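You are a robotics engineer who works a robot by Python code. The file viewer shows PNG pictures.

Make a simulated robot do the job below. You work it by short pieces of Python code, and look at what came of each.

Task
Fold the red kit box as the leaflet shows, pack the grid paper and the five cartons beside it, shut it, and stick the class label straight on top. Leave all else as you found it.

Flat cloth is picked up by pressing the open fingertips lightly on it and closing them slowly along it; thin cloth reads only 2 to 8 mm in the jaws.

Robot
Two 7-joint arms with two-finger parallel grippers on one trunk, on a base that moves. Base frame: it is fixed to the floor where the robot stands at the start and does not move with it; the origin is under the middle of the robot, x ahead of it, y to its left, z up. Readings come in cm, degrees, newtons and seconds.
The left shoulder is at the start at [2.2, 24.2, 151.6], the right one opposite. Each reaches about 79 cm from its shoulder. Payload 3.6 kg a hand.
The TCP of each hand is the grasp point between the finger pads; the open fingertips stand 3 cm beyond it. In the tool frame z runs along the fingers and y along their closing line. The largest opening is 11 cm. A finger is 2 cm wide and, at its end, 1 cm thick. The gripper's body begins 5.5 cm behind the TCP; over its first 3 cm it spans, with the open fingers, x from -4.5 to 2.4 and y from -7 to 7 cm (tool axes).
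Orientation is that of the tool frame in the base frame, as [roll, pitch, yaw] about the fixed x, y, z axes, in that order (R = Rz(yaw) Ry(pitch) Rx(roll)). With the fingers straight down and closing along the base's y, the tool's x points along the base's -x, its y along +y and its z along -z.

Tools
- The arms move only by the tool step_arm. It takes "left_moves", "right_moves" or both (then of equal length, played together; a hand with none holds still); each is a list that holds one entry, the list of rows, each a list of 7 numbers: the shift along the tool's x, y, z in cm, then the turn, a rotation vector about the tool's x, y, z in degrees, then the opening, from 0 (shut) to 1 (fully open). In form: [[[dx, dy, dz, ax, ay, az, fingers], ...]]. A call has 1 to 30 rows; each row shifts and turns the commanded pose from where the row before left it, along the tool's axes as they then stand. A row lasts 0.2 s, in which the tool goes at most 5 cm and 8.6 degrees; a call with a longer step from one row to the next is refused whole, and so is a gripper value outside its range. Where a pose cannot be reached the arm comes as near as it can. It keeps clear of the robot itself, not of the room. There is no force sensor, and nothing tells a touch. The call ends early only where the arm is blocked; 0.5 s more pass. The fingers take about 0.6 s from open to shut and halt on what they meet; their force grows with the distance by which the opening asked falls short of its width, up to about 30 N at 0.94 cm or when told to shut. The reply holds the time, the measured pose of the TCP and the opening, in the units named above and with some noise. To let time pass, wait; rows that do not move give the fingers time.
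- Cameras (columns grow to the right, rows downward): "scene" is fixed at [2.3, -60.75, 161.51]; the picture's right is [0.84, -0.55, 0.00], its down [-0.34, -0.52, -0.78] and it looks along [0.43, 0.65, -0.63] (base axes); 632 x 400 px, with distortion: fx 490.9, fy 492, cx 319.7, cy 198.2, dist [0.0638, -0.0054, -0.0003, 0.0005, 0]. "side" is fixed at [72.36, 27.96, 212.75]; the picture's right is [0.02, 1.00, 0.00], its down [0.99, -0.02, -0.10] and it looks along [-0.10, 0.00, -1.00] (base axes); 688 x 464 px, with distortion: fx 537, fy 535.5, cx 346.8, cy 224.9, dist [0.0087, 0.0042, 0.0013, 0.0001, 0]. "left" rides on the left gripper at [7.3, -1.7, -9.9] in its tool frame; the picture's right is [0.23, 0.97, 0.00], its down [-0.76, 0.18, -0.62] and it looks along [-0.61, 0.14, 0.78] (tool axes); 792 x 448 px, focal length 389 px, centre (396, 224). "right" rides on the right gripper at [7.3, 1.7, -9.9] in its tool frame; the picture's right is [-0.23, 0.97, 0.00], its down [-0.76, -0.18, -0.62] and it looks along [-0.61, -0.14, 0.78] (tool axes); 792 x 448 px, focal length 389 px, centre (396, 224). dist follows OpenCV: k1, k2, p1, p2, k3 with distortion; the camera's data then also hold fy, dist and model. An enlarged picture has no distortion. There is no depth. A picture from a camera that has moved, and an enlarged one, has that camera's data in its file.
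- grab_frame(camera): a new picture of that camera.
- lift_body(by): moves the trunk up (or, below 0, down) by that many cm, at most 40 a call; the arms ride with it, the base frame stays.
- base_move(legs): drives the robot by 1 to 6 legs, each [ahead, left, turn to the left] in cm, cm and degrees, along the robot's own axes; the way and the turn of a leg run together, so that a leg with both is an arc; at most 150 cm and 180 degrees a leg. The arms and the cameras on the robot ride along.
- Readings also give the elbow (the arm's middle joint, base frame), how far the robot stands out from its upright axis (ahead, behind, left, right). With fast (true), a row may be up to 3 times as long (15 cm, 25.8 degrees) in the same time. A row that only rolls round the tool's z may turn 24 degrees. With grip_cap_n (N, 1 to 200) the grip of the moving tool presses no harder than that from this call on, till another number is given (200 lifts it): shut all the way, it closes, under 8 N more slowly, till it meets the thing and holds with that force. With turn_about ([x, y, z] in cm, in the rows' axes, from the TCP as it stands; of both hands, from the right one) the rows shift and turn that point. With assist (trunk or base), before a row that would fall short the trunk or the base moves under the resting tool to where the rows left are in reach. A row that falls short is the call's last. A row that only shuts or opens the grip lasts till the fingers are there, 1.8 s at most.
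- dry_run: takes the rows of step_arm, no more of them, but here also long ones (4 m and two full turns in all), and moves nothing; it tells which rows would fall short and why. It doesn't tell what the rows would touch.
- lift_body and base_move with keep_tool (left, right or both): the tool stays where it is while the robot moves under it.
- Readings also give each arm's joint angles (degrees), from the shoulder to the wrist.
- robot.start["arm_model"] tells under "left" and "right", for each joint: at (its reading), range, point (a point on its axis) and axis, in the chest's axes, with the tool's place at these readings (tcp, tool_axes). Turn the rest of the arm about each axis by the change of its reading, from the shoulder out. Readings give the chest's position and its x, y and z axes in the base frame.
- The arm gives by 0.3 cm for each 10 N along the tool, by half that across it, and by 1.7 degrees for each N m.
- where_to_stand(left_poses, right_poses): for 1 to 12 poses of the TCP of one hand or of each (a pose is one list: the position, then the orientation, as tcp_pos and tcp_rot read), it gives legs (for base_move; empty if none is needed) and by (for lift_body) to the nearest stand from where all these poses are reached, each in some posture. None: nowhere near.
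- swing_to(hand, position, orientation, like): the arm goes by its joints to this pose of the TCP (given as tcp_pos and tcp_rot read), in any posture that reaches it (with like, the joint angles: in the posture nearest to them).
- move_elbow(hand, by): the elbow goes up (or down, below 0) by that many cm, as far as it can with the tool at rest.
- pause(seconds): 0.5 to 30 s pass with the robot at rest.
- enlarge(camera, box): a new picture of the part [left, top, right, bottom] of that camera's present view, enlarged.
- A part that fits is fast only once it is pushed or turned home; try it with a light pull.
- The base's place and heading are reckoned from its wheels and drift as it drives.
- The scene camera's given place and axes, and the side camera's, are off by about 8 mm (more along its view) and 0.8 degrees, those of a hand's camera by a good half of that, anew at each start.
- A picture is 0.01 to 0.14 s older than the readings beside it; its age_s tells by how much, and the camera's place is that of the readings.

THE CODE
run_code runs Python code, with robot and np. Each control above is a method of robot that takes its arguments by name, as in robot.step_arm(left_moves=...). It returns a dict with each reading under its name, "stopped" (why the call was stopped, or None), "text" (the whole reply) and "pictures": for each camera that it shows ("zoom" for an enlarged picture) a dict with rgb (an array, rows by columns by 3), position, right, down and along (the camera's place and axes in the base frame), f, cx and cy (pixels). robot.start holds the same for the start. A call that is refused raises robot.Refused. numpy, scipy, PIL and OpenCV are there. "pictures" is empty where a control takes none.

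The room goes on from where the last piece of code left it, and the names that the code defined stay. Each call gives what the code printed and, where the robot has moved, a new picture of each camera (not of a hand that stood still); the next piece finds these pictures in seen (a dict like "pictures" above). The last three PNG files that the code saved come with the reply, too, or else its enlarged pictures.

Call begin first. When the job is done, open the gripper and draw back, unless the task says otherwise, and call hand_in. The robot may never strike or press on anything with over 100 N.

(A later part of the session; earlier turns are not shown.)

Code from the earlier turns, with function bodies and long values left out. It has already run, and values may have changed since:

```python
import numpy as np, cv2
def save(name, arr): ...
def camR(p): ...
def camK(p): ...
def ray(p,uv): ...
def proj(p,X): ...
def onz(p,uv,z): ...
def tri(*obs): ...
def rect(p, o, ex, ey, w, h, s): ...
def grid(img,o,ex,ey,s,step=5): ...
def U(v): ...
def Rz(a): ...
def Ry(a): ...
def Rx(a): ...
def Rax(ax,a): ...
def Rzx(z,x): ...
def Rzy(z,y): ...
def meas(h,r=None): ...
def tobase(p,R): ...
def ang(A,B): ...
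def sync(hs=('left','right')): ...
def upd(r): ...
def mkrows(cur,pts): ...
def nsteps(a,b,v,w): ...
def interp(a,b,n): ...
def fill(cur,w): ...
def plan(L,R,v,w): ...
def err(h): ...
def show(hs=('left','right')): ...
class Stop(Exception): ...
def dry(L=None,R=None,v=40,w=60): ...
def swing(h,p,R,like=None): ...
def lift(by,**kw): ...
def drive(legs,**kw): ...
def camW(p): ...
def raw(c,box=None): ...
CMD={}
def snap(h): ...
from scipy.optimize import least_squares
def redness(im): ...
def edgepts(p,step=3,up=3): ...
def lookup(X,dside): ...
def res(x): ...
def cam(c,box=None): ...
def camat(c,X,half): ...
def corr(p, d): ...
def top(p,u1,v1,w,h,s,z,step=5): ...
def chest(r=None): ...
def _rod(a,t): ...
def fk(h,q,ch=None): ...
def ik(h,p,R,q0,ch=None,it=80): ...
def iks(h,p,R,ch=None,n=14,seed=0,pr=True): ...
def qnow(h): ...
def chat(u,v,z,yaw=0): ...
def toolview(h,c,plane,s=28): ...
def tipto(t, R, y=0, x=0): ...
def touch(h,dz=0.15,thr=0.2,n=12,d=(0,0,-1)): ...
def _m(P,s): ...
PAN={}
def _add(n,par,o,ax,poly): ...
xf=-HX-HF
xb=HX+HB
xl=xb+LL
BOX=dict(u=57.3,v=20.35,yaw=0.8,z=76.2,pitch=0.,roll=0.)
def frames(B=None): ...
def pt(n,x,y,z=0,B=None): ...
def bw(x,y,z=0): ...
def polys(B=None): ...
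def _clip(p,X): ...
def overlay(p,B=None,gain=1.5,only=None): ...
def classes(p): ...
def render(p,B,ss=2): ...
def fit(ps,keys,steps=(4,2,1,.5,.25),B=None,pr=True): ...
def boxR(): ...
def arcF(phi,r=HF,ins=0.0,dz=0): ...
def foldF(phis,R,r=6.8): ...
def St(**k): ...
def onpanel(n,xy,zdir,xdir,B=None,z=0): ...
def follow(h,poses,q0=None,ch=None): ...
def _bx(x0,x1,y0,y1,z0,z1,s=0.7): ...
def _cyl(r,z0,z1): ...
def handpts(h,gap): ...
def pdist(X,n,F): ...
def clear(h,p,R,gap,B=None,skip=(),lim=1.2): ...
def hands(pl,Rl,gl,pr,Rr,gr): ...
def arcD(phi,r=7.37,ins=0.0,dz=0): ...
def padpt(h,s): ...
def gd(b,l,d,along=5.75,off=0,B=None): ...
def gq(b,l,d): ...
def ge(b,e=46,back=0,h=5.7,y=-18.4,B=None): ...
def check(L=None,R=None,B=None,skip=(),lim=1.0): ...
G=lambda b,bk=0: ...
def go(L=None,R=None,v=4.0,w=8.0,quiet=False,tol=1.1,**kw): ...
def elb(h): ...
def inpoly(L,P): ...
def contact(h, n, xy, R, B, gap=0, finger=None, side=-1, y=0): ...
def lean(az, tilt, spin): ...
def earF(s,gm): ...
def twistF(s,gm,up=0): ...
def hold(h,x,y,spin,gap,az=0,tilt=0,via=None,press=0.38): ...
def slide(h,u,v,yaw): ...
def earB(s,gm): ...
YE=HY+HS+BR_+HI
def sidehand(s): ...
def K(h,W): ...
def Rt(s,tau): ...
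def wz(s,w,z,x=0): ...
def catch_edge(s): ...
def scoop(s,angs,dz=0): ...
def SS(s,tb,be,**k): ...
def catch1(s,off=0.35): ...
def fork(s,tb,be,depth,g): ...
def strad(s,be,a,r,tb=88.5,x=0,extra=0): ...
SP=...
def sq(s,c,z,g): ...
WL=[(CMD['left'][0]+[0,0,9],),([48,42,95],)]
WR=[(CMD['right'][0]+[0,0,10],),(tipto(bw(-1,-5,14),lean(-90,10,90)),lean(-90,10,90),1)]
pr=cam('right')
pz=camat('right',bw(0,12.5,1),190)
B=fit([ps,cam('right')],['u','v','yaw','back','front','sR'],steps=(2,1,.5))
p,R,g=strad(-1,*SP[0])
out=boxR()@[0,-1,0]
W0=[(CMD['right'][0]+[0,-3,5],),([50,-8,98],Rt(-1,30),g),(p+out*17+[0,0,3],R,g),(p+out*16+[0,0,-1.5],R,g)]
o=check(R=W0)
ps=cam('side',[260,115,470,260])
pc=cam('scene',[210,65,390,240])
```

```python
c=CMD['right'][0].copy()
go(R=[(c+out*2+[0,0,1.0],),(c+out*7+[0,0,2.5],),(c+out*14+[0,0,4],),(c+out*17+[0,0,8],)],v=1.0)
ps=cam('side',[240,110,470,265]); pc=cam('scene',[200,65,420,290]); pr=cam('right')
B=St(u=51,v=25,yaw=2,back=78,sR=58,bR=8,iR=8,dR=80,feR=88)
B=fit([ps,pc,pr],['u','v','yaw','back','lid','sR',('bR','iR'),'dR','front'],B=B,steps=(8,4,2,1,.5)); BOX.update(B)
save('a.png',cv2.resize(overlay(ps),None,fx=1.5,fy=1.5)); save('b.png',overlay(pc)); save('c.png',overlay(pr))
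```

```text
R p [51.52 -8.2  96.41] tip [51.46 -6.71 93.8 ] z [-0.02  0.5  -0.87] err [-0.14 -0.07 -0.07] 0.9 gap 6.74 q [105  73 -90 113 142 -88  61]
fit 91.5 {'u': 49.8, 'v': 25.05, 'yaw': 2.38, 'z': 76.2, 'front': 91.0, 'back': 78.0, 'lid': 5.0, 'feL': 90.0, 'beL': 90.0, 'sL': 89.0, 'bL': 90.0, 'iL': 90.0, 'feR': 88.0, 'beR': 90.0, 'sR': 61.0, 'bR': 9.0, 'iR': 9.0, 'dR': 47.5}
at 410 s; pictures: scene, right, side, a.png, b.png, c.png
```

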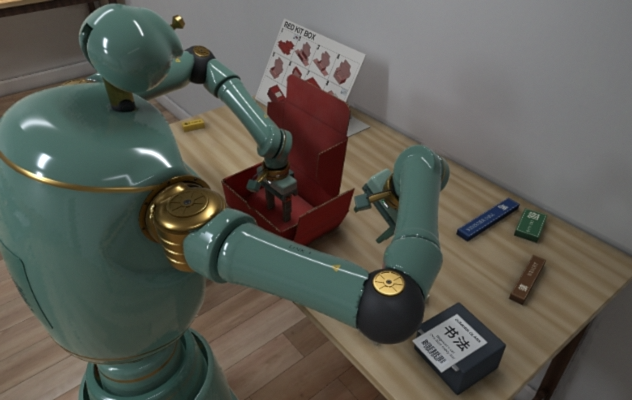

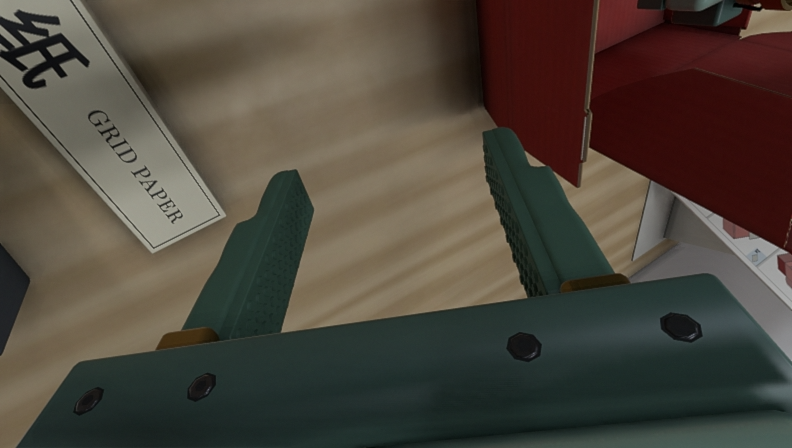

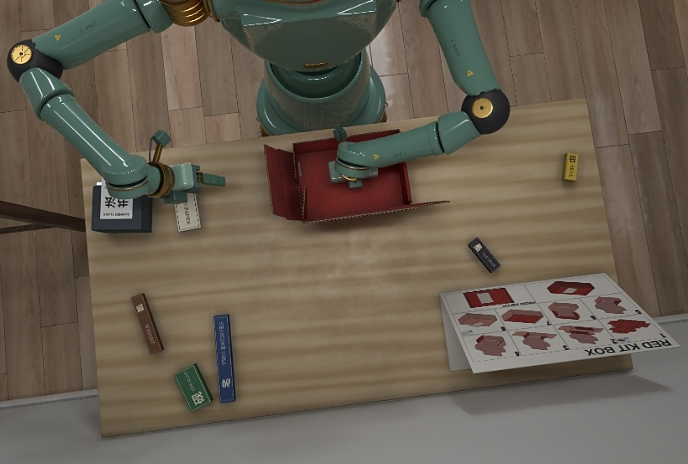

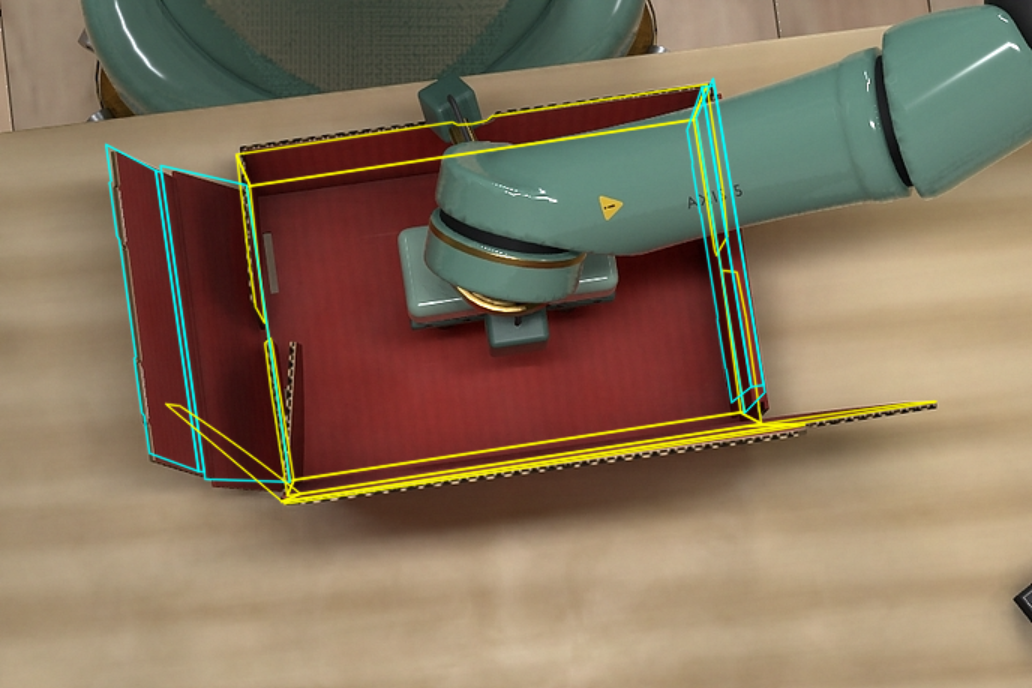

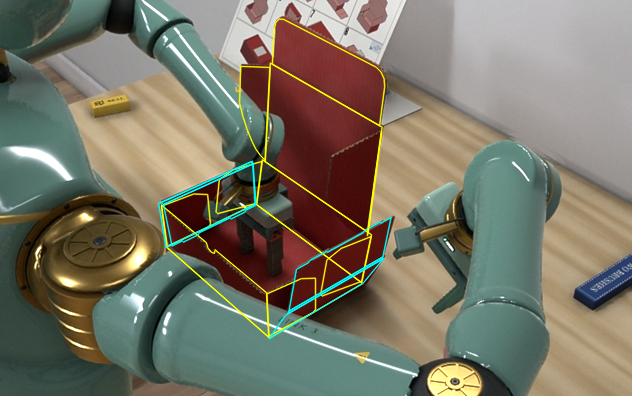

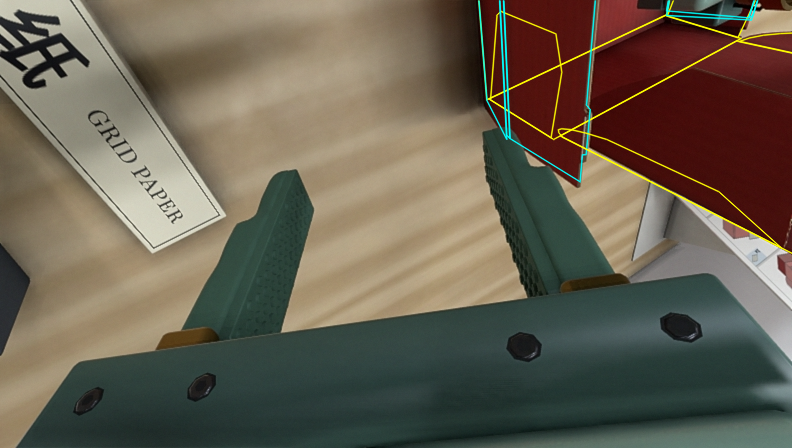

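```python
def pfit(obs,keys,B=None,sig=None):
    B=dict(B or BOX); sg={'u':2,'v':2,'yaw':4}
    def mk(x):
        T=dict(B)
        for k,v in zip(keys,x):
            for kk in (k if isinstance(k,tuple) else (k,)): T[kk]=B[kk]+v
        return T
    def f(x):
        T=mk(x); r=[(proj(p,pt(n,a,b,0,T))[0]-np.array(uv))*np.linalg.norm(p['position']-pt(n,a,b,0,T))/p['f']/0.15 for p,n,a,b,uv in obs]
        return np.r_[np.concatenate(r),[v/sg.get(k,30) for k,v in zip(keys,x)]]
    s_=least_squares(f,np.zeros(len(keys)),loss='soft_l1'); T=mk(s_.x)
    print('res cm',np.round(np.linalg.norm(s_.fun[:2*len(obs)].reshape(-1,2),axis=1)*.15,2)); print({k:round(float(v),2) for k,v in T.items() if abs(v)>1e-6}); return T
k=1/1.5
obs=[(ps,n,a,b,np.array(uv)*k) for n,a,b,uv in [('front',xf,-13.05,(243,148)),('front',xf,13.05,(708,83)),('base',-6.4,-12.7,(268,234)),('base',-2.8,-12.7,(273,292)),('dR',xl-3.3,-19.62,(293,343)),('dL',xl-3.3,19.62,(936,405)),
   ('sR',-8.78,-21.65,(166,170)),('sR',8.78,-21.65,(213,487)),('iR',-8.08,-YE,(113,150)),('iR',8.08,-YE,(152,459))]]
obs+=[(pc,'dR',xl-3.3,-19.62,(329,157)),(pc,'lid',xl,-12.25,(382,127)),(pc,'dL',xl-3.3,19.62,(241,66))]
B=pfit(obs,['u','v','yaw','front','back','sR',('bR','iR'),'dR','dL'],B=St(dR=100,back=83,lid=0,front=86)); BOX.update(B)
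save('a.png',cv2.resize(overlay(ps),None,fx=1.5,fy=1.5)); save('b.png',overlay(pc)); save('c.png',overlay(cam('left')))
```

```text
res cm [0.24 0.12 0.24 0.03 0.05 0.06 0.19 0.15 0.04 0.08 0.14 0.18 0.18]
{'u': 50.46, 'v': 25.17, 'yaw': 1.7, 'z': 76.2, 'front': 85.27, 'back': 83.01, 'feL': 90.0, 'beL': 90.0, 'sL': 89.0, 'bL': 90.0, 'iL': 90.0, 'dL': 0.08, 'feR': 88.0, 'beR': 90.0, 'sR': 63.11, 'bR': 7.47, 'iR': 7.47, 'dR': 102.09}
at 410 s; pictures: a.png, b.png, c.png
```

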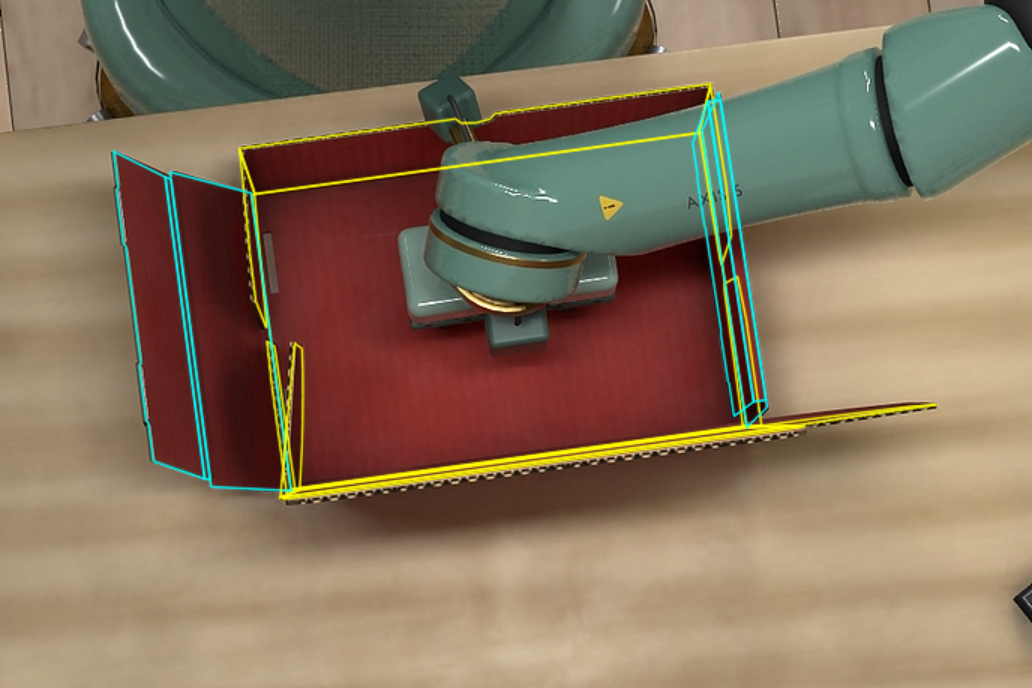

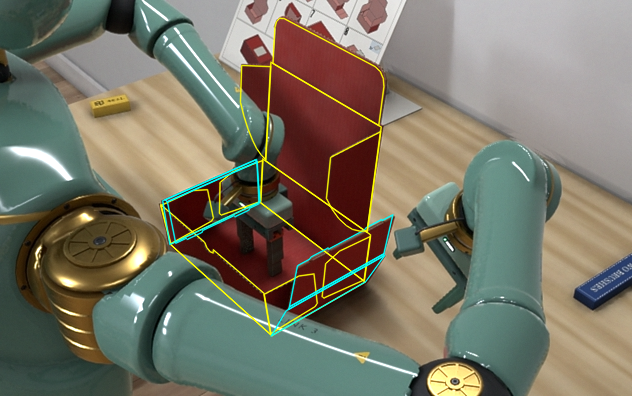

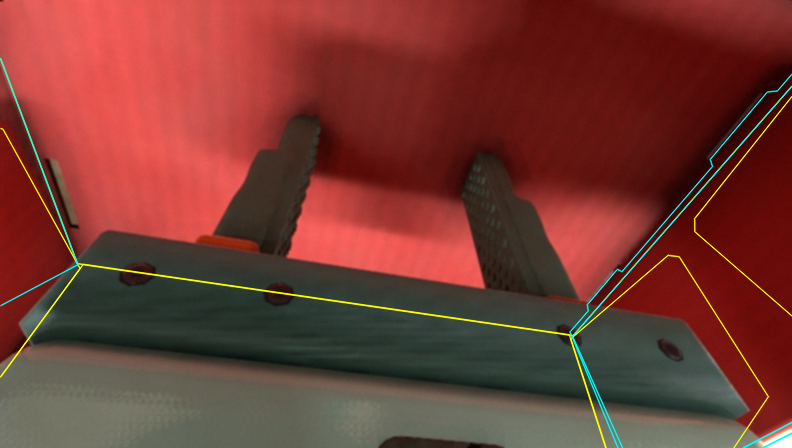

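```python
go(L=[(CMD['left'][0]+[0,0,2.5],)],quiet=True)
t=bw(0,5.5,0.08); R=lean(0,0,0)
go(L=[(tipto(t+[0,0,2.2],R),R),(tipto(t+[0,0,0.4],R),R)],v=2,quiet=True); go(L=[(tipto(t-[0,0,0.15],R),R)],v=0.4,quiet=True); touch('left',0.12,0.4)
Rp=lean(0,0,0)
def pushout(tb,be): return contact('right','iR',(0,-YE+2.5),Rp,SS(-1,tb,be),side=1),Rp
p,_=pushout(66,18)
W=[(CMD['right'][0]+[0,4,4],None,0),(p+[0,0.6,7],Rp,0),(p+[0,0.6,0],Rp)]
check(R=W)
W2=[pushout(*a) for a in ((62,12),(58,5),(54,0),(48,0),(43,0),(40,0))]
Rd=lean(180,10,0)
def pushD(d,l=11.3): return contact('right','dR',(xb+l,-18.0),Rd,St(dR=d),side=1),Rd
for d in (108,90,60,30,10,-3): print(d,pushD(d)[0],clear('right',*pushD(d),0,SS(-1,47,0,dR=d),lim=1.5),'%.1f'%hands(*CMD['left'][:2],6,*pushD(d),0))
def pp(a,b,B):
    F=frames(B); P=PAN[a]['poly']; X=np.vstack([np.linspace(P[i],P[(i+1)%len(P)],25) for i in range(len(P))])@F[a][0].T+F[a][1]; return pdist(X,b,F).min()
print('flap sweep',min(pp('dR','iR',SS(-1,47,0,dR=d)) for d in range(0,100,5)),min(pp('dR','sR',SS(-1,47,0,dR=d)) for d in range(0,100,5)))
for d in (5,10,15,21): print(d,[round(min(pp('dR','iR',SS(-1,tb,be,dR=d,back=bk)) for tb in range(55,91,5) for be in (0,10,20,30,45)),2) for bk in (83,85.5)])
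dry(R=W+W2+[pushD(108),pushD(50),pushD(-3)])
```

```text
left touch at [50.23 30.73 79.24] e 0.47 k 2
n 19 hands 10.6 {}
108 [56.36 16.4  99.26] ['f1-dR 1.1', 'f0-dR 0.1'] 4.8
90 [55.66 14.2  99.36] ['f1-dR 1.1', 'f0-dR 0.1'] 6.7
60 [55.77 11.48 99.35] ['f1-dR 1.0', 'f0-dR 0.1'] 9.2
30 [57.41  8.87 99.16] ['f1-dR 0.6', 'f0-dR 0.1'] 12.0
10 [59.35  7.73 98.93] ['f1-dR 0.3', 'f0-dR 0.1'] 13.5
-3 [60.74  7.42 98.76] ['f1-dR 0.1', 'f0-dR 0.2', 'rail-tuck 1.1'] 14.2
flap sweep 5.249820295298661 5.2545318856535
5 [np.float64(1.27), np.float64(0.86)]
10 [np.float64(1.01), np.float64(0.5)]
15 [np.float64(0.57), np.float64(0.0)]
21 [np.float64(0.0), np.float64(0.0)]
every row is in reach
at 414 s; pictures: scene, left, side
```

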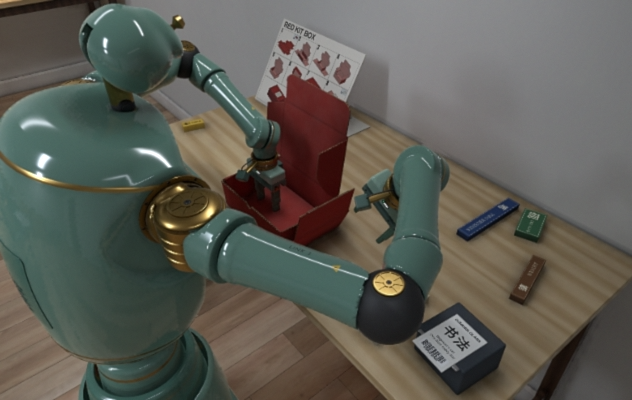

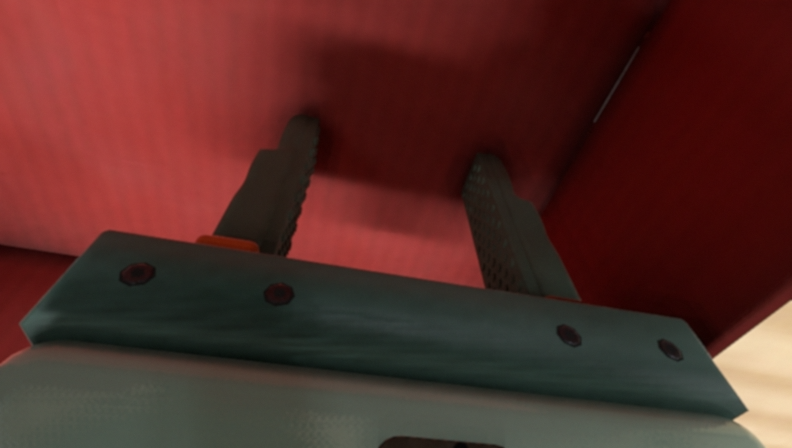

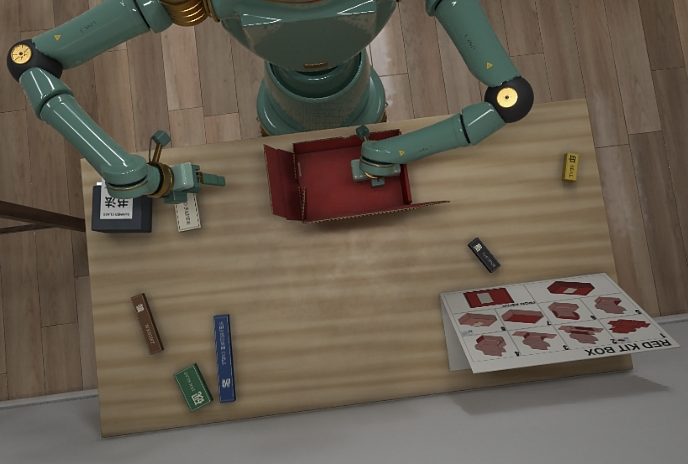

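```python
go(R=W,v=2.5,quiet=True)
go(R=[pushout(*a) for a in ((62,12),(58,5),(54,0),(50,0))],v=1.0)
BOX.update(sR=55,bR=3,iR=3)
p,R=pushD(112)
W=[(CMD['right'][0]+[0,1,5],),([50,6,106],R),(p+[0,0,7.5],R),(p,R)]
o=check(R=W); assert not o
go(R=W,v=2.5)
save('a.png',overlay(cam('right')))
go(R=[pushD(d) for d in (100,90,80,70,60,50,40,30,20,10,3,-3)],v=0.8)
save('b.png',overlay(cam('side',[240,110,470,265]),St(dR=-3)))
go(R=[pushD(d) for d in (10,25,35)],v=0.8)
ps=cam('side',[240,110,470,265]); pc=cam('scene',[200,65,420,290]); pr=cam('right')
B=fit([ps,pc,pr],['dR','back','sR',('bR','iR')],B=St(dR=10),steps=(2,1,.5)); BOX.update(B)
save('c.png',overlay(ps))
```

```text
R p [50.98  3.28 90.91] tip [51.    3.24 87.91] z [ 0.01 -0.01 -1.  ] err [-0.14  0.11 -0.13] 0.9 gap 0.0 q [ 115   41 -107  118  122  -94  102]
n 25 hands 4.6 {'r:f1-iR': (0.1, 0), 'r:f0-iR': (0.1, 0), 'r:f0-dR': (0.9, 24)}
Traceback (most recent call last):
  File "code85", line 7, in <module>
    o=check(R=W); assert not o
                         ^^^^^
AssertionError
at 419 s; pictures: scene, right, side
```

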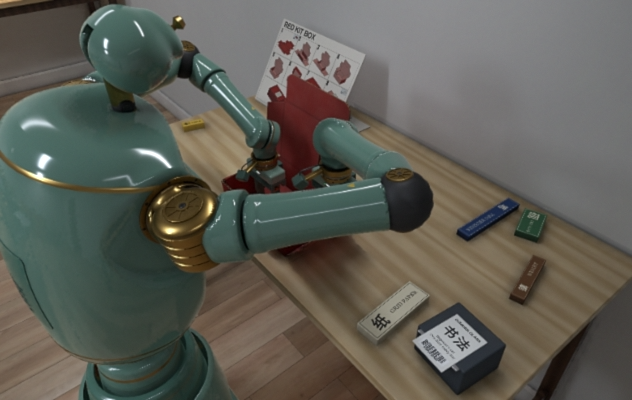

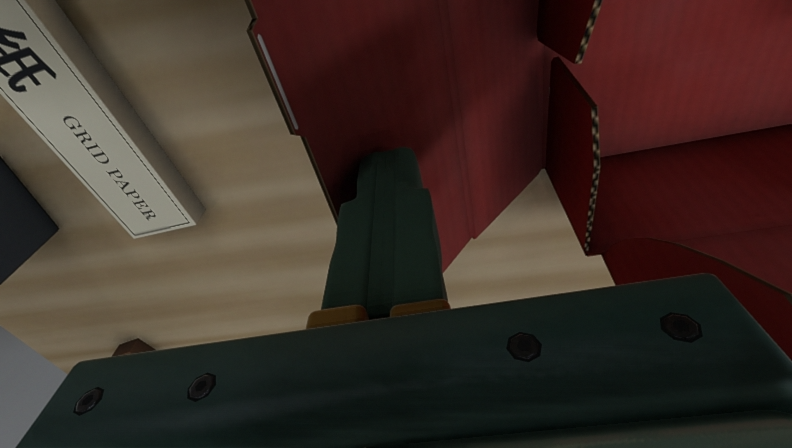

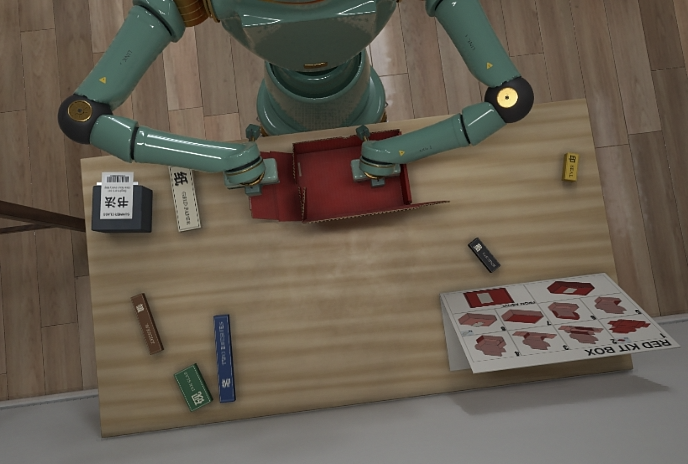

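```python
go(R=W,v=2.5)
save('a.png',overlay(cam('right')))
go(R=[pushD(d) for d in (100,90,80,70,60,50,40,30,20,10,3,-3)],v=0.8)
save('b.png',overlay(cam('side',[240,110,470,265]),St(dR=-3)))
go(R=[pushD(d) for d in (10,25,40)],v=0.8)
ps=cam('side',[240,110,470,265]); pc=cam('scene',[200,65,420,290]); pr=cam('right')
B=fit([ps,pc,pr],['dR','back','sR',('bR','iR')],B=St(dR=10),steps=(2,1,.5)); BOX.update(B)
save('c.png',overlay(ps))
```

```text
R p [56.52 16.83 98.82] tip [57.07 16.81 95.87] z [ 0.18 -0.01 -0.98] err [-0.1   0.01 -0.41] 1.0 gap 0.0 q [ 123   16 -103   99  127  -95  108]
R p [60.69  7.35 98.64] tip [61.23  7.33 95.69] z [ 0.18 -0.01 -0.98] err [-0.05 -0.07 -0.12] 0.9 gap 0.0 q [ 121   30 -103   99  125  -97   96]
R p [56.54  9.58 98.99] tip [57.09  9.56 96.04] z [ 0.18 -0.01 -0.98] err [-0.14 -0.09 -0.26] 1.0 gap 0.0 q [ 124   29 -104  107  125  -95  104]
fit 85.8 {'u': 50.46, 'v': 25.17, 'yaw': 1.7, 'z': 76.2, 'front': 85.27, 'back': 83.01, 'feL': 90.0, 'beL': 90.0, 'sL': 89.0, 'bL': 90.0, 'iL': 90.0, 'dL': 0.08, 'feR': 88.0, 'beR': 90.0, 'sR': 53.5, 'bR': 3.0, 'iR': 3.0, 'dR': 25.5}
at 430 s; pictures: scene, right, side, a.png, b.png, c.png
```

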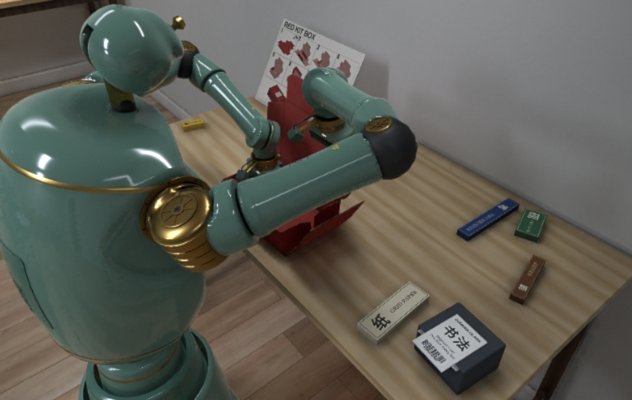

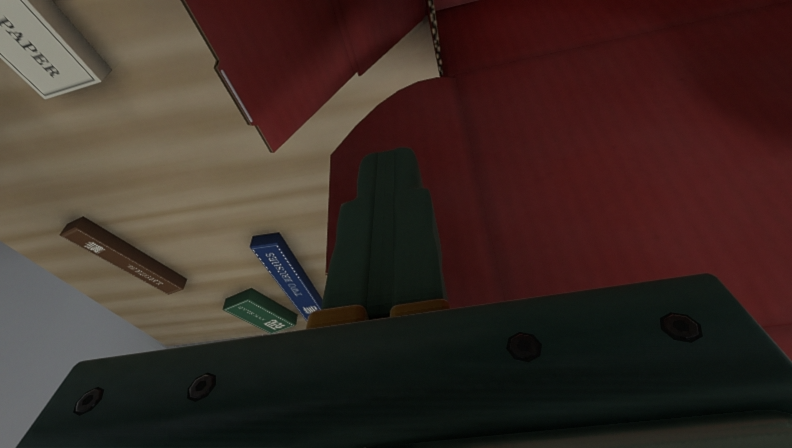

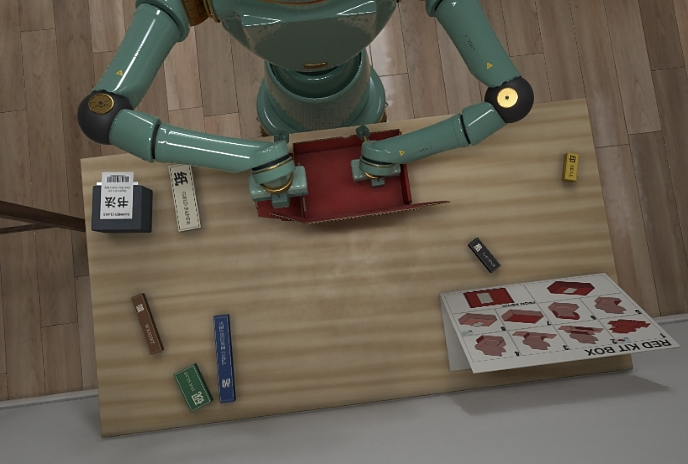

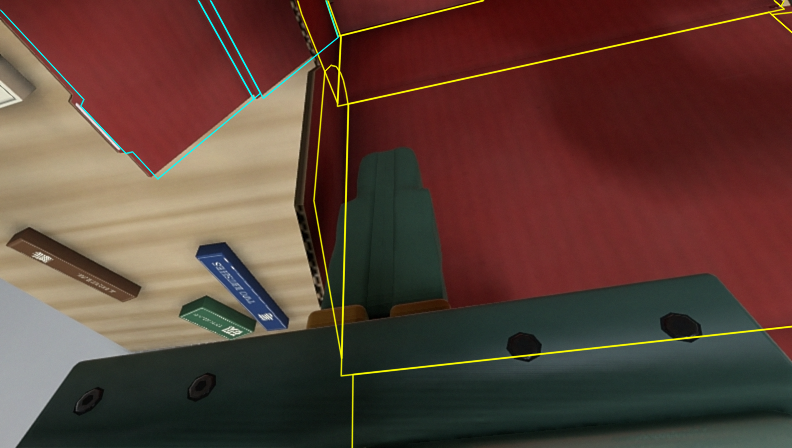

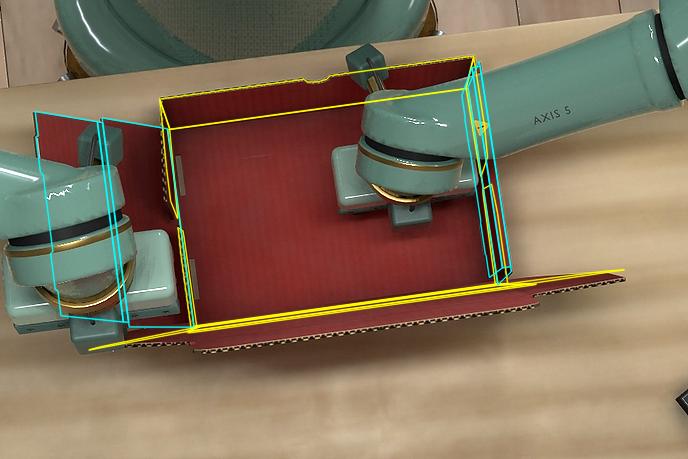

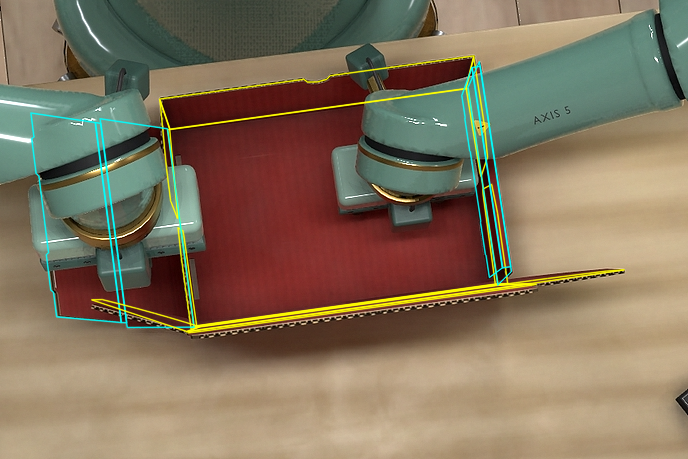

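```python
BOX.update(dR=23,back=82.5)
def twD(s,d,up=0,B=None):
    n='dR' if s<0 else 'dL'; B=dict(B or BOX); B[n]=d
    return onpanel(n,(xb+14.0+up,s*17.5),[-1,0,0],[0,s,0],B)
W=[(CMD['right'][0]+[-1,-1,6],),(twD(-1,23,6.5)[0]+[-3,-2,0],twD(-1,23)[1],.3),twD(-1,23,6.5),twD(-1,23)]
check(R=W)
print(clear('right',*twD(-1,-3),.3,St(dR=-3),skip=('dR',),lim=1.5))
dry(R=W+[twD(-1,-3)])
```

```text
n 25 hands 11.6 {}
['sens-tuck 1.2']
every row is in reach
at 430 s; pictures: scene, side
```

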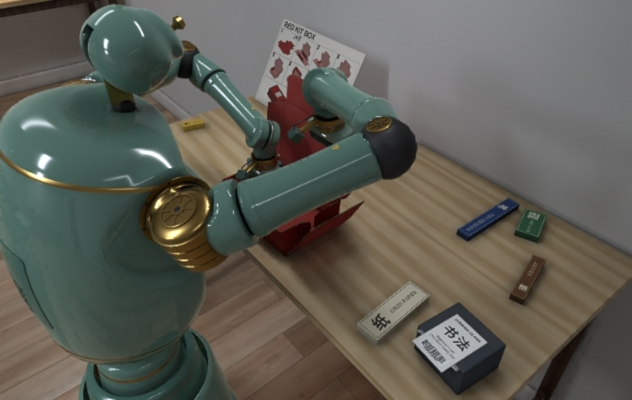

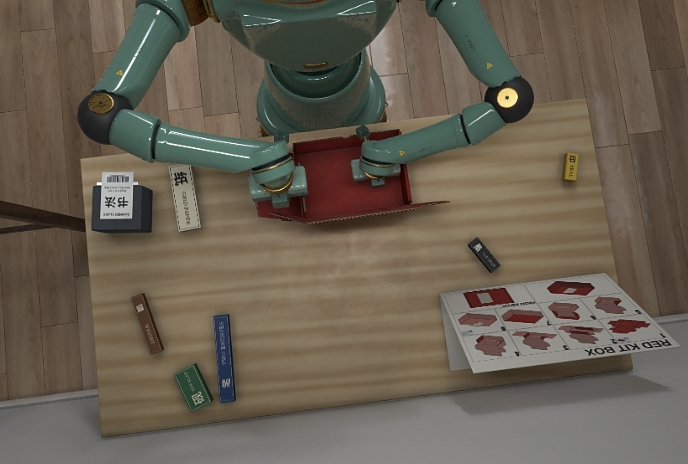

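```python
go(R=W[:3],v=2.5,quiet=True); go(R=W[3:],v=1.2)
save('a.png',overlay(cam('right')))
go(R=[(None,None,0),None],grip_cap_n=10,quiet=True)
go(R=[twD(-1,d) for d in (18,12,6,0,-4)],v=0.6,w=4)
save('b.png',overlay(cam('right'),St(dR=-4)))
go(R=[twD(-1,0)+(0.2,),twD(-1,5)+(0.32,)],v=0.6,w=3,grip_cap_n=200,quiet=True)
go(R=[twD(-1,5,7),(twD(-1,5,7)[0]+[-8,-12,0],)],v=2)
ps=cam('side',[240,110,470,265]); pc=cam('scene',[200,65,420,290]); pr=cam('right')
B=fit([ps,pc,pr],['dR','back','sR',('bR','iR')],B=St(dR=10),steps=(2,1,.5)); BOX.update(B)
save('c.png',cv2.resize(overlay(ps),None,fx=1.5,fy=1.5))
```

```text
R p [60.26  8.44 98.55] tip [59.88  8.39 95.57] z [-0.12 -0.02 -0.99] err [-0.29  0.06 -0.08] 0.9 gap 3.36 q [ 109   24  -88   82  144 -123   34]
R p [62.74  8.06 98.21] tip [62.35  8.02 95.24] z [-0.13 -0.01 -0.99] err [-0.22  0.01 -0.1 ] 0.5 gap 0.28 q [ 104   20  -82   74  143 -131    7]
R p [ 54.93  -3.82 105.28] tip [ 54.56  -3.85 102.3 ] z [-0.12 -0.01 -0.99] err [-0.12  0.12 -0.08] 0.6 gap 3.55 q [ 118   46  -87   99  159 -135   21]
fit 94.3 {'u': 50.46, 'v': 25.17, 'yaw': 1.7, 'z': 76.2, 'front': 85.27, 'back': 82.5, 'feL': 90.0, 'beL': 90.0, 'sL': 89.0, 'bL': 90.0, 'iL': 90.0, 'dL': 0.08, 'feR': 88.0, 'beR': 90.0, 'sR': 54.5, 'bR': 3.0, 'iR': 3.0, 'dR': 15.5}
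at 444 s; pictures: scene, right, side, a.png, b.png, c.png
```

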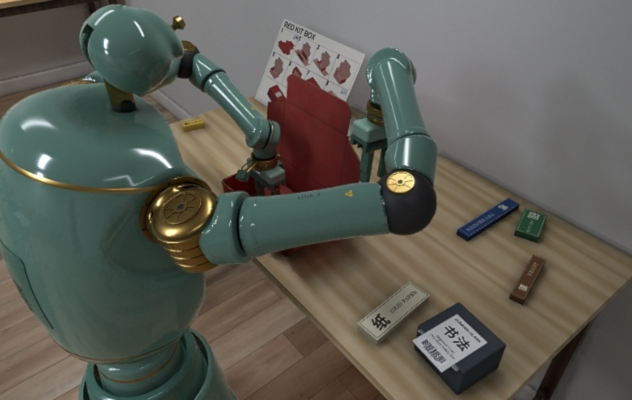

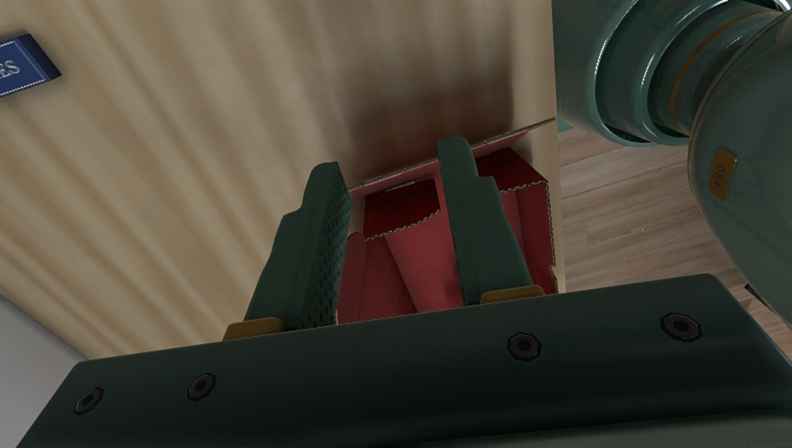

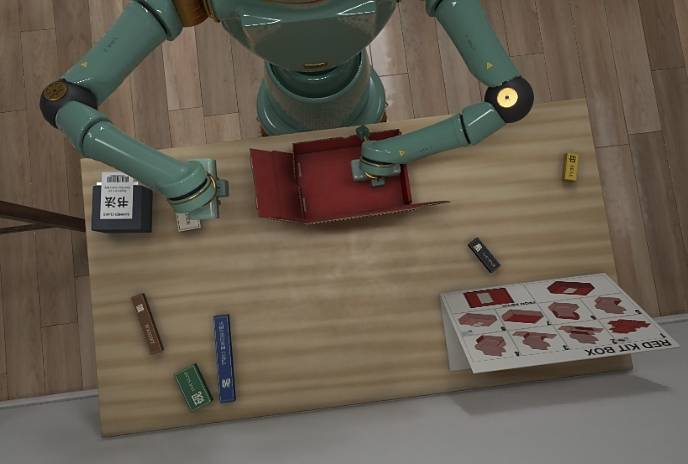

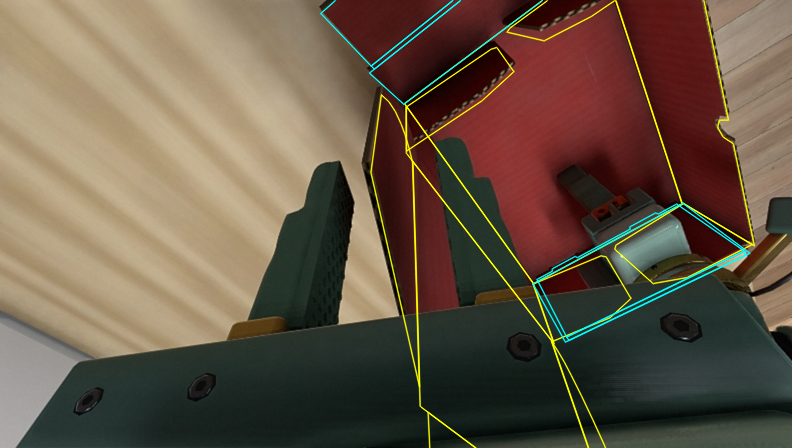

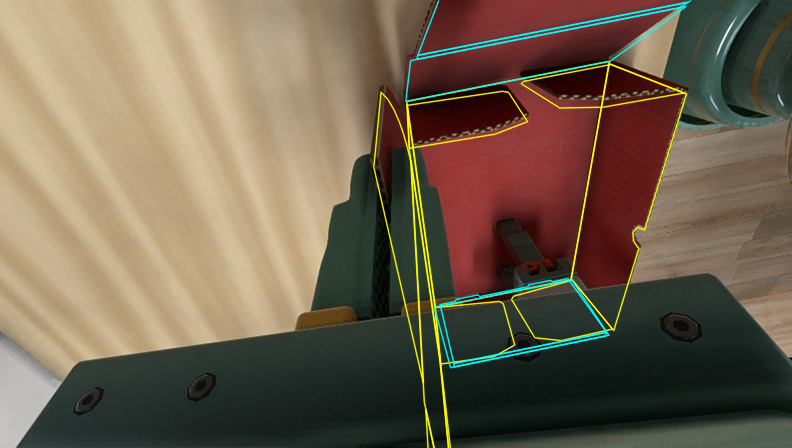

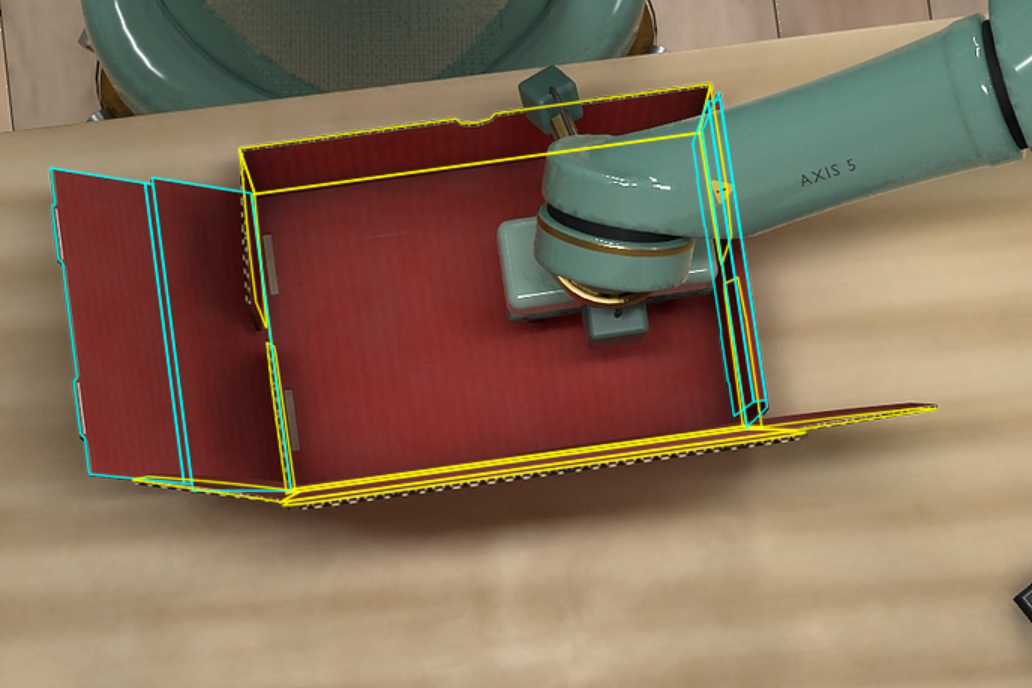

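```python
BOX.update(dR=15)
p,R,g=strad(-1,*SP[0]); out=boxR()@[0,-1,0]
W0=[([50,-8,100],Rt(-1,25),g),(p+out*17+[0,0,4],R,g),(p+out*15.5+[0,0,-1.3],R,g)]
o=check(R=W0); assert not o
go(R=W0,v=3)
ims=[]
for d,z in ((10,-1.1),(8,-1.0),(6.5,-0.7)):
    go(R=[(p+out*d+[0,0,z],R,g)],v=0.8)
    ims.append(np.clip(cam('side',[255,190,325,237])['rgb']*2.0,0,255))
ims.append(cv2.resize(np.clip(cam('right')['rgb']*2.0,0,255),ims[0].shape[1::-1]))
save('a.png',np.vstack([np.hstack(ims[:2]),np.hstack(ims[2:])]))
```

```text
n 25 hands 24.0 {}
R p [51.38 -4.34 86.44] tip [51.33 -1.93 84.66] z [-0.01  0.8  -0.59] err [ 0.04 -0.12  0.1 ] 0.9 gap 7.16 q [ 84  72 -92 106 152 -60  22]
R p [51.16  1.13 86.4 ] tip [51.11  3.53 84.61] z [-0.02  0.8  -0.6 ] err [-0.02 -0.14 -0.14] 1.0 gap 7.16 q [ 86  66 -96 110 144 -51  28]
R p [51.09  3.1  86.49] tip [51.04  5.51 84.7 ] z [-0.02  0.8  -0.6 ] err [-0.02 -0.16 -0.15] 1.0 gap 7.16 q [ 87  64 -96 112 140 -48  31]
R p [50.9   4.62 86.78] tip [50.86  7.03 84.99] z [-0.02  0.8  -0.6 ] err [-0.16 -0.15 -0.16] 0.9 gap 7.16 q [ 88  62 -96 113 138 -46  34]
at 451 s; pictures: scene, right, side, a.png
```

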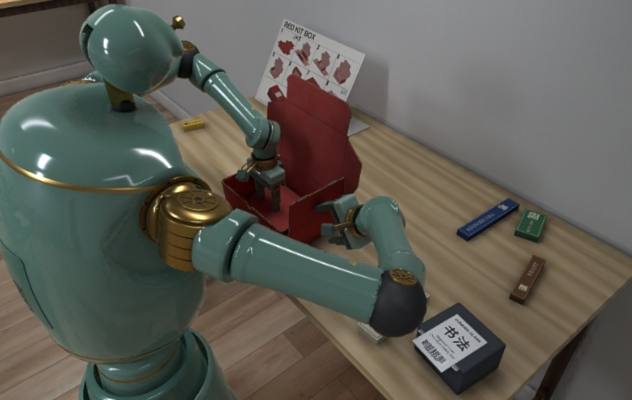

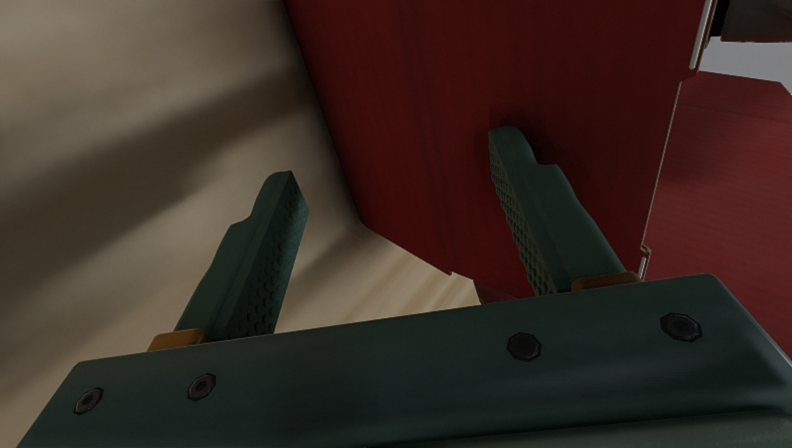

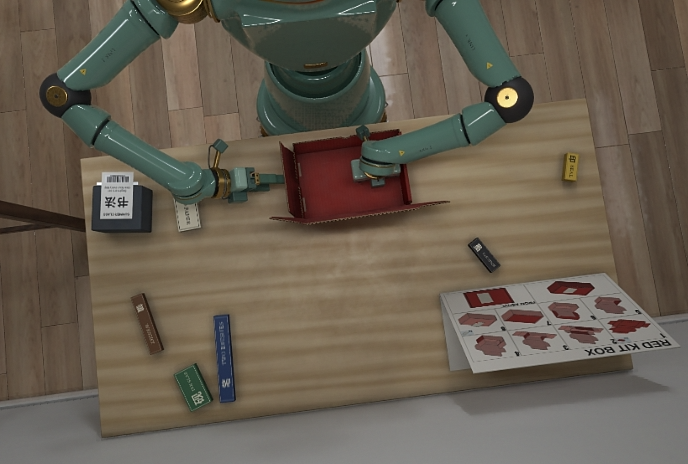

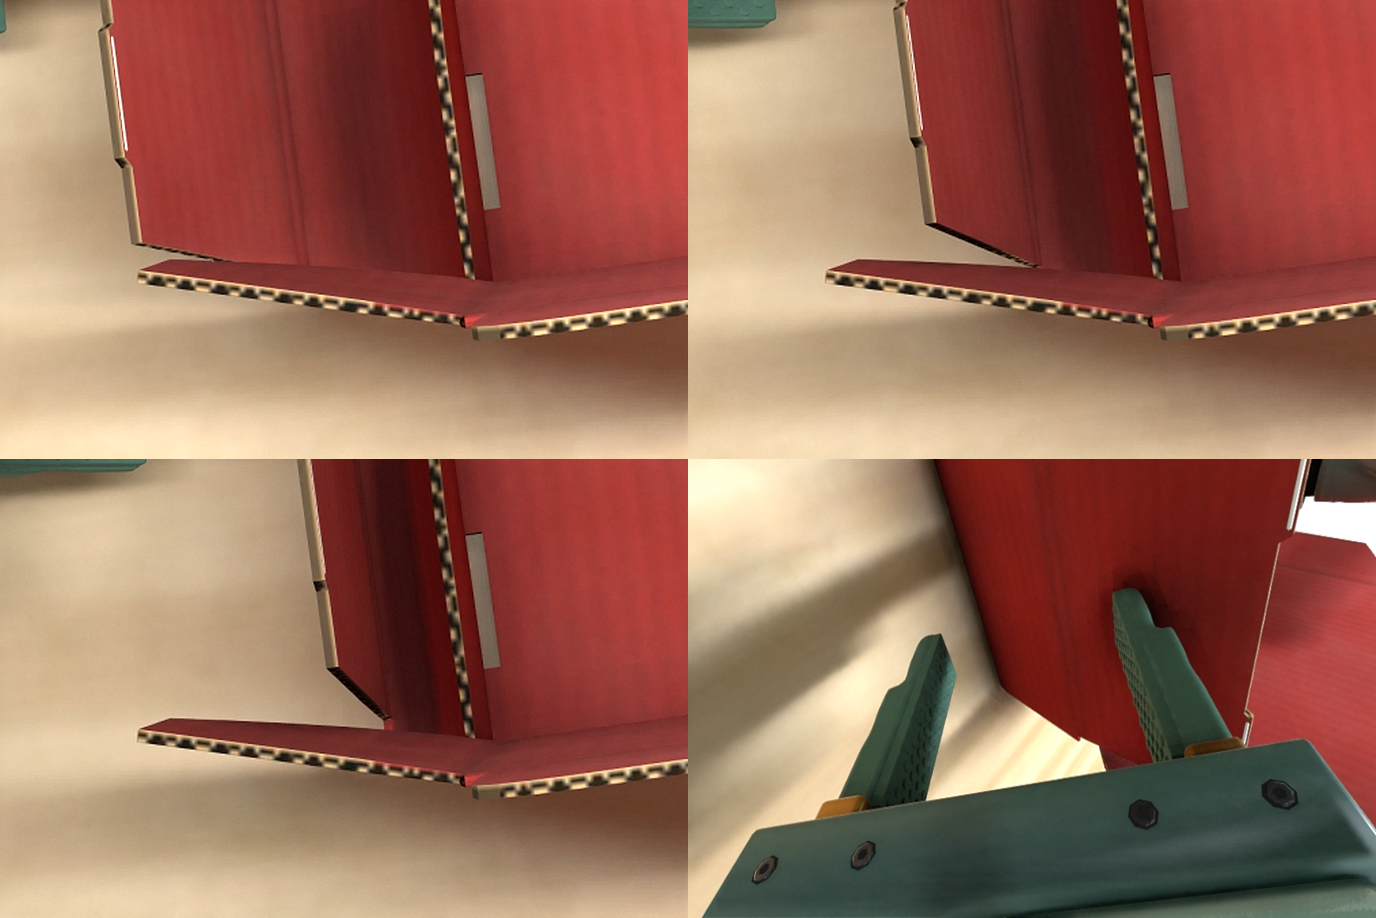

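```python
import inspect
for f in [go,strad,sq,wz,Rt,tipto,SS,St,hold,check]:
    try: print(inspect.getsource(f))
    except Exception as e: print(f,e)
print(SP); print(BOX)
show()
```

```text
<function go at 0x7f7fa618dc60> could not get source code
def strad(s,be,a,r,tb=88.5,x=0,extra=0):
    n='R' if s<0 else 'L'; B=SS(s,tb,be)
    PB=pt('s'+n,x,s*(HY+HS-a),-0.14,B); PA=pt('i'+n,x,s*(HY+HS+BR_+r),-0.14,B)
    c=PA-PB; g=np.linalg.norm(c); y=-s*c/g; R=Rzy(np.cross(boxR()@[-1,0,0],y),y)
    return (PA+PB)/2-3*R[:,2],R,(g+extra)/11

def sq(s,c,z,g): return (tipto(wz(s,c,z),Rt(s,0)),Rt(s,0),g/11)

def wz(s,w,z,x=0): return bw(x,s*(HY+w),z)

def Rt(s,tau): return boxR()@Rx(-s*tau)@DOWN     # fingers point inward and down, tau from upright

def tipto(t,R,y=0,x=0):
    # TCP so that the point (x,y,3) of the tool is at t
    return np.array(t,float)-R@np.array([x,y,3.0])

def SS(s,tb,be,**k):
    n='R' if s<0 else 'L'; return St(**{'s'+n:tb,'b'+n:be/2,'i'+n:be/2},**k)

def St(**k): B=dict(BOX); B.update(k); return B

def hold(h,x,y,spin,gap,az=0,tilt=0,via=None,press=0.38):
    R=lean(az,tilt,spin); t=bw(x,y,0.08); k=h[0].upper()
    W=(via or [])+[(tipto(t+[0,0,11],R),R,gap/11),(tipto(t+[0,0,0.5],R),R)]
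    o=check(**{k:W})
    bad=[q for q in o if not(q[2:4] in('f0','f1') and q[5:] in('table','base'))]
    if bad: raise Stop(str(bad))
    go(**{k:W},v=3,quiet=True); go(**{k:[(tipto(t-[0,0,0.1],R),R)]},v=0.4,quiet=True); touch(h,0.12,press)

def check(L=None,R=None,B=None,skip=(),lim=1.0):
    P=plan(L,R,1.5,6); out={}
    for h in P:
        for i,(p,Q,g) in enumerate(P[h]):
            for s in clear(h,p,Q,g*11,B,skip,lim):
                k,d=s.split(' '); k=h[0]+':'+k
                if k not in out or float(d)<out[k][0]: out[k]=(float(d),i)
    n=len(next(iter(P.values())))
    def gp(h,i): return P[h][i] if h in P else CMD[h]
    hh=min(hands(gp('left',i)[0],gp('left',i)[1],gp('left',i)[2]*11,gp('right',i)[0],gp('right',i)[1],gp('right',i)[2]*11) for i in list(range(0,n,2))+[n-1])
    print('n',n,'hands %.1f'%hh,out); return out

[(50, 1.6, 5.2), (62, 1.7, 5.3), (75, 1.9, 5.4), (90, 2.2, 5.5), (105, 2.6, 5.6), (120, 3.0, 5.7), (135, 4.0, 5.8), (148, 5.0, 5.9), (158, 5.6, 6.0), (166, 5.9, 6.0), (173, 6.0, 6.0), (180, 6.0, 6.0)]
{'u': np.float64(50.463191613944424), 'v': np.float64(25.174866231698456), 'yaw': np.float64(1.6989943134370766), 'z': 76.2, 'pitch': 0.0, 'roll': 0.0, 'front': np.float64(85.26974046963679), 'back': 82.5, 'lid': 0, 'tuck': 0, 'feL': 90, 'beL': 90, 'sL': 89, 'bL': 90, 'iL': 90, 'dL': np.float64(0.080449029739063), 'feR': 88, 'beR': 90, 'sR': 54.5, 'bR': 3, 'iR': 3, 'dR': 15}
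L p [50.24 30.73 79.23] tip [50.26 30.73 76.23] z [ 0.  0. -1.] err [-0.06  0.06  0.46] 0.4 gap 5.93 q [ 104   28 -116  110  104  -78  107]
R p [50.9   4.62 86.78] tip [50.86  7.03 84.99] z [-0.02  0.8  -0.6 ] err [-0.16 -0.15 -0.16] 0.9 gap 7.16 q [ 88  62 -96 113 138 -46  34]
at 451 s; pictures: none, as the robot has not moved
```

```python
p,R,g=strad(-1,*SP[0]); out=boxR()@[0,-1,0]
go(R=[(p+out*3+[0,0,-0.2],R,g),(p,R,g)],v=1)
```

```text
R p [50.93 11.17 87.36] tip [50.88 13.59 85.58] z [-0.02  0.8  -0.59] err [ 0.05 -0.09 -0.28] 0.9 gap 7.16 q [ 90  53 -99 114 127 -38  46]
at 453 s; pictures: scene, right, side
```

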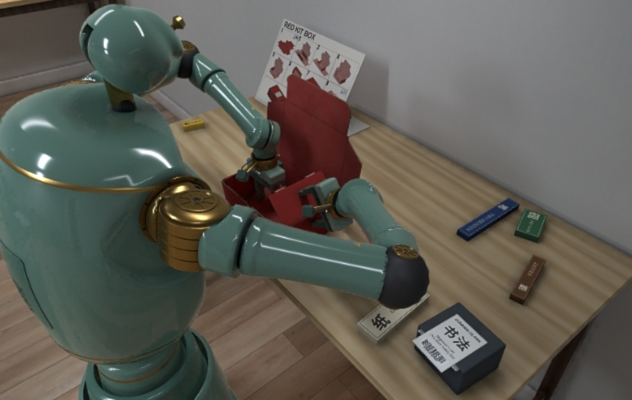

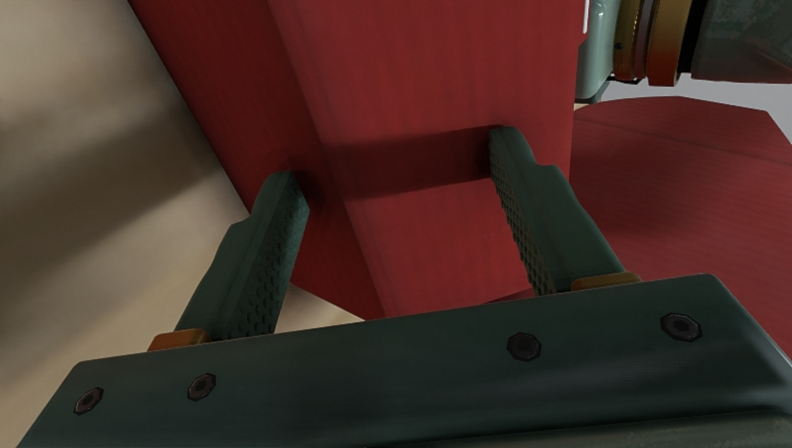

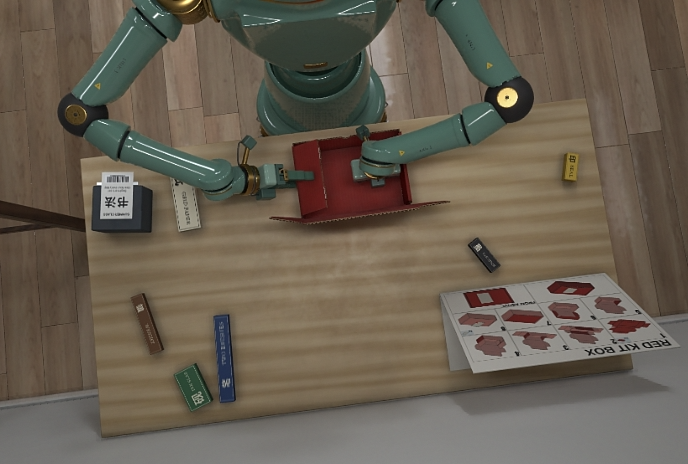

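```python
W=[strad(-1,*a) for a in SP[1:4]]
check(R=W,B=SS(-1,88.5,90),skip=('sR','iR','bR'))
go(R=W,v=0.6,w=3.5)
save('a.png',camat('side',bw(0,-6,6),22)['rgb']); save('b.png',camat('scene',bw(0,-6,6),22)['rgb'])
```

```text
n 6 hands 6.3 {'r:f0-feR': (0.2, 0), 'r:f0-beR': (0.6, 0)}
R p [50.97 13.27 86.31] tip [50.96 14.58 83.61] z [-0.    0.44 -0.9 ] err [ 0.16 -0.05 -0.27] 0.7 gap 6.76 q [ 112   36 -116  115  109  -50   86]
at 456 s; pictures: scene, right, side, a.png, b.png
```

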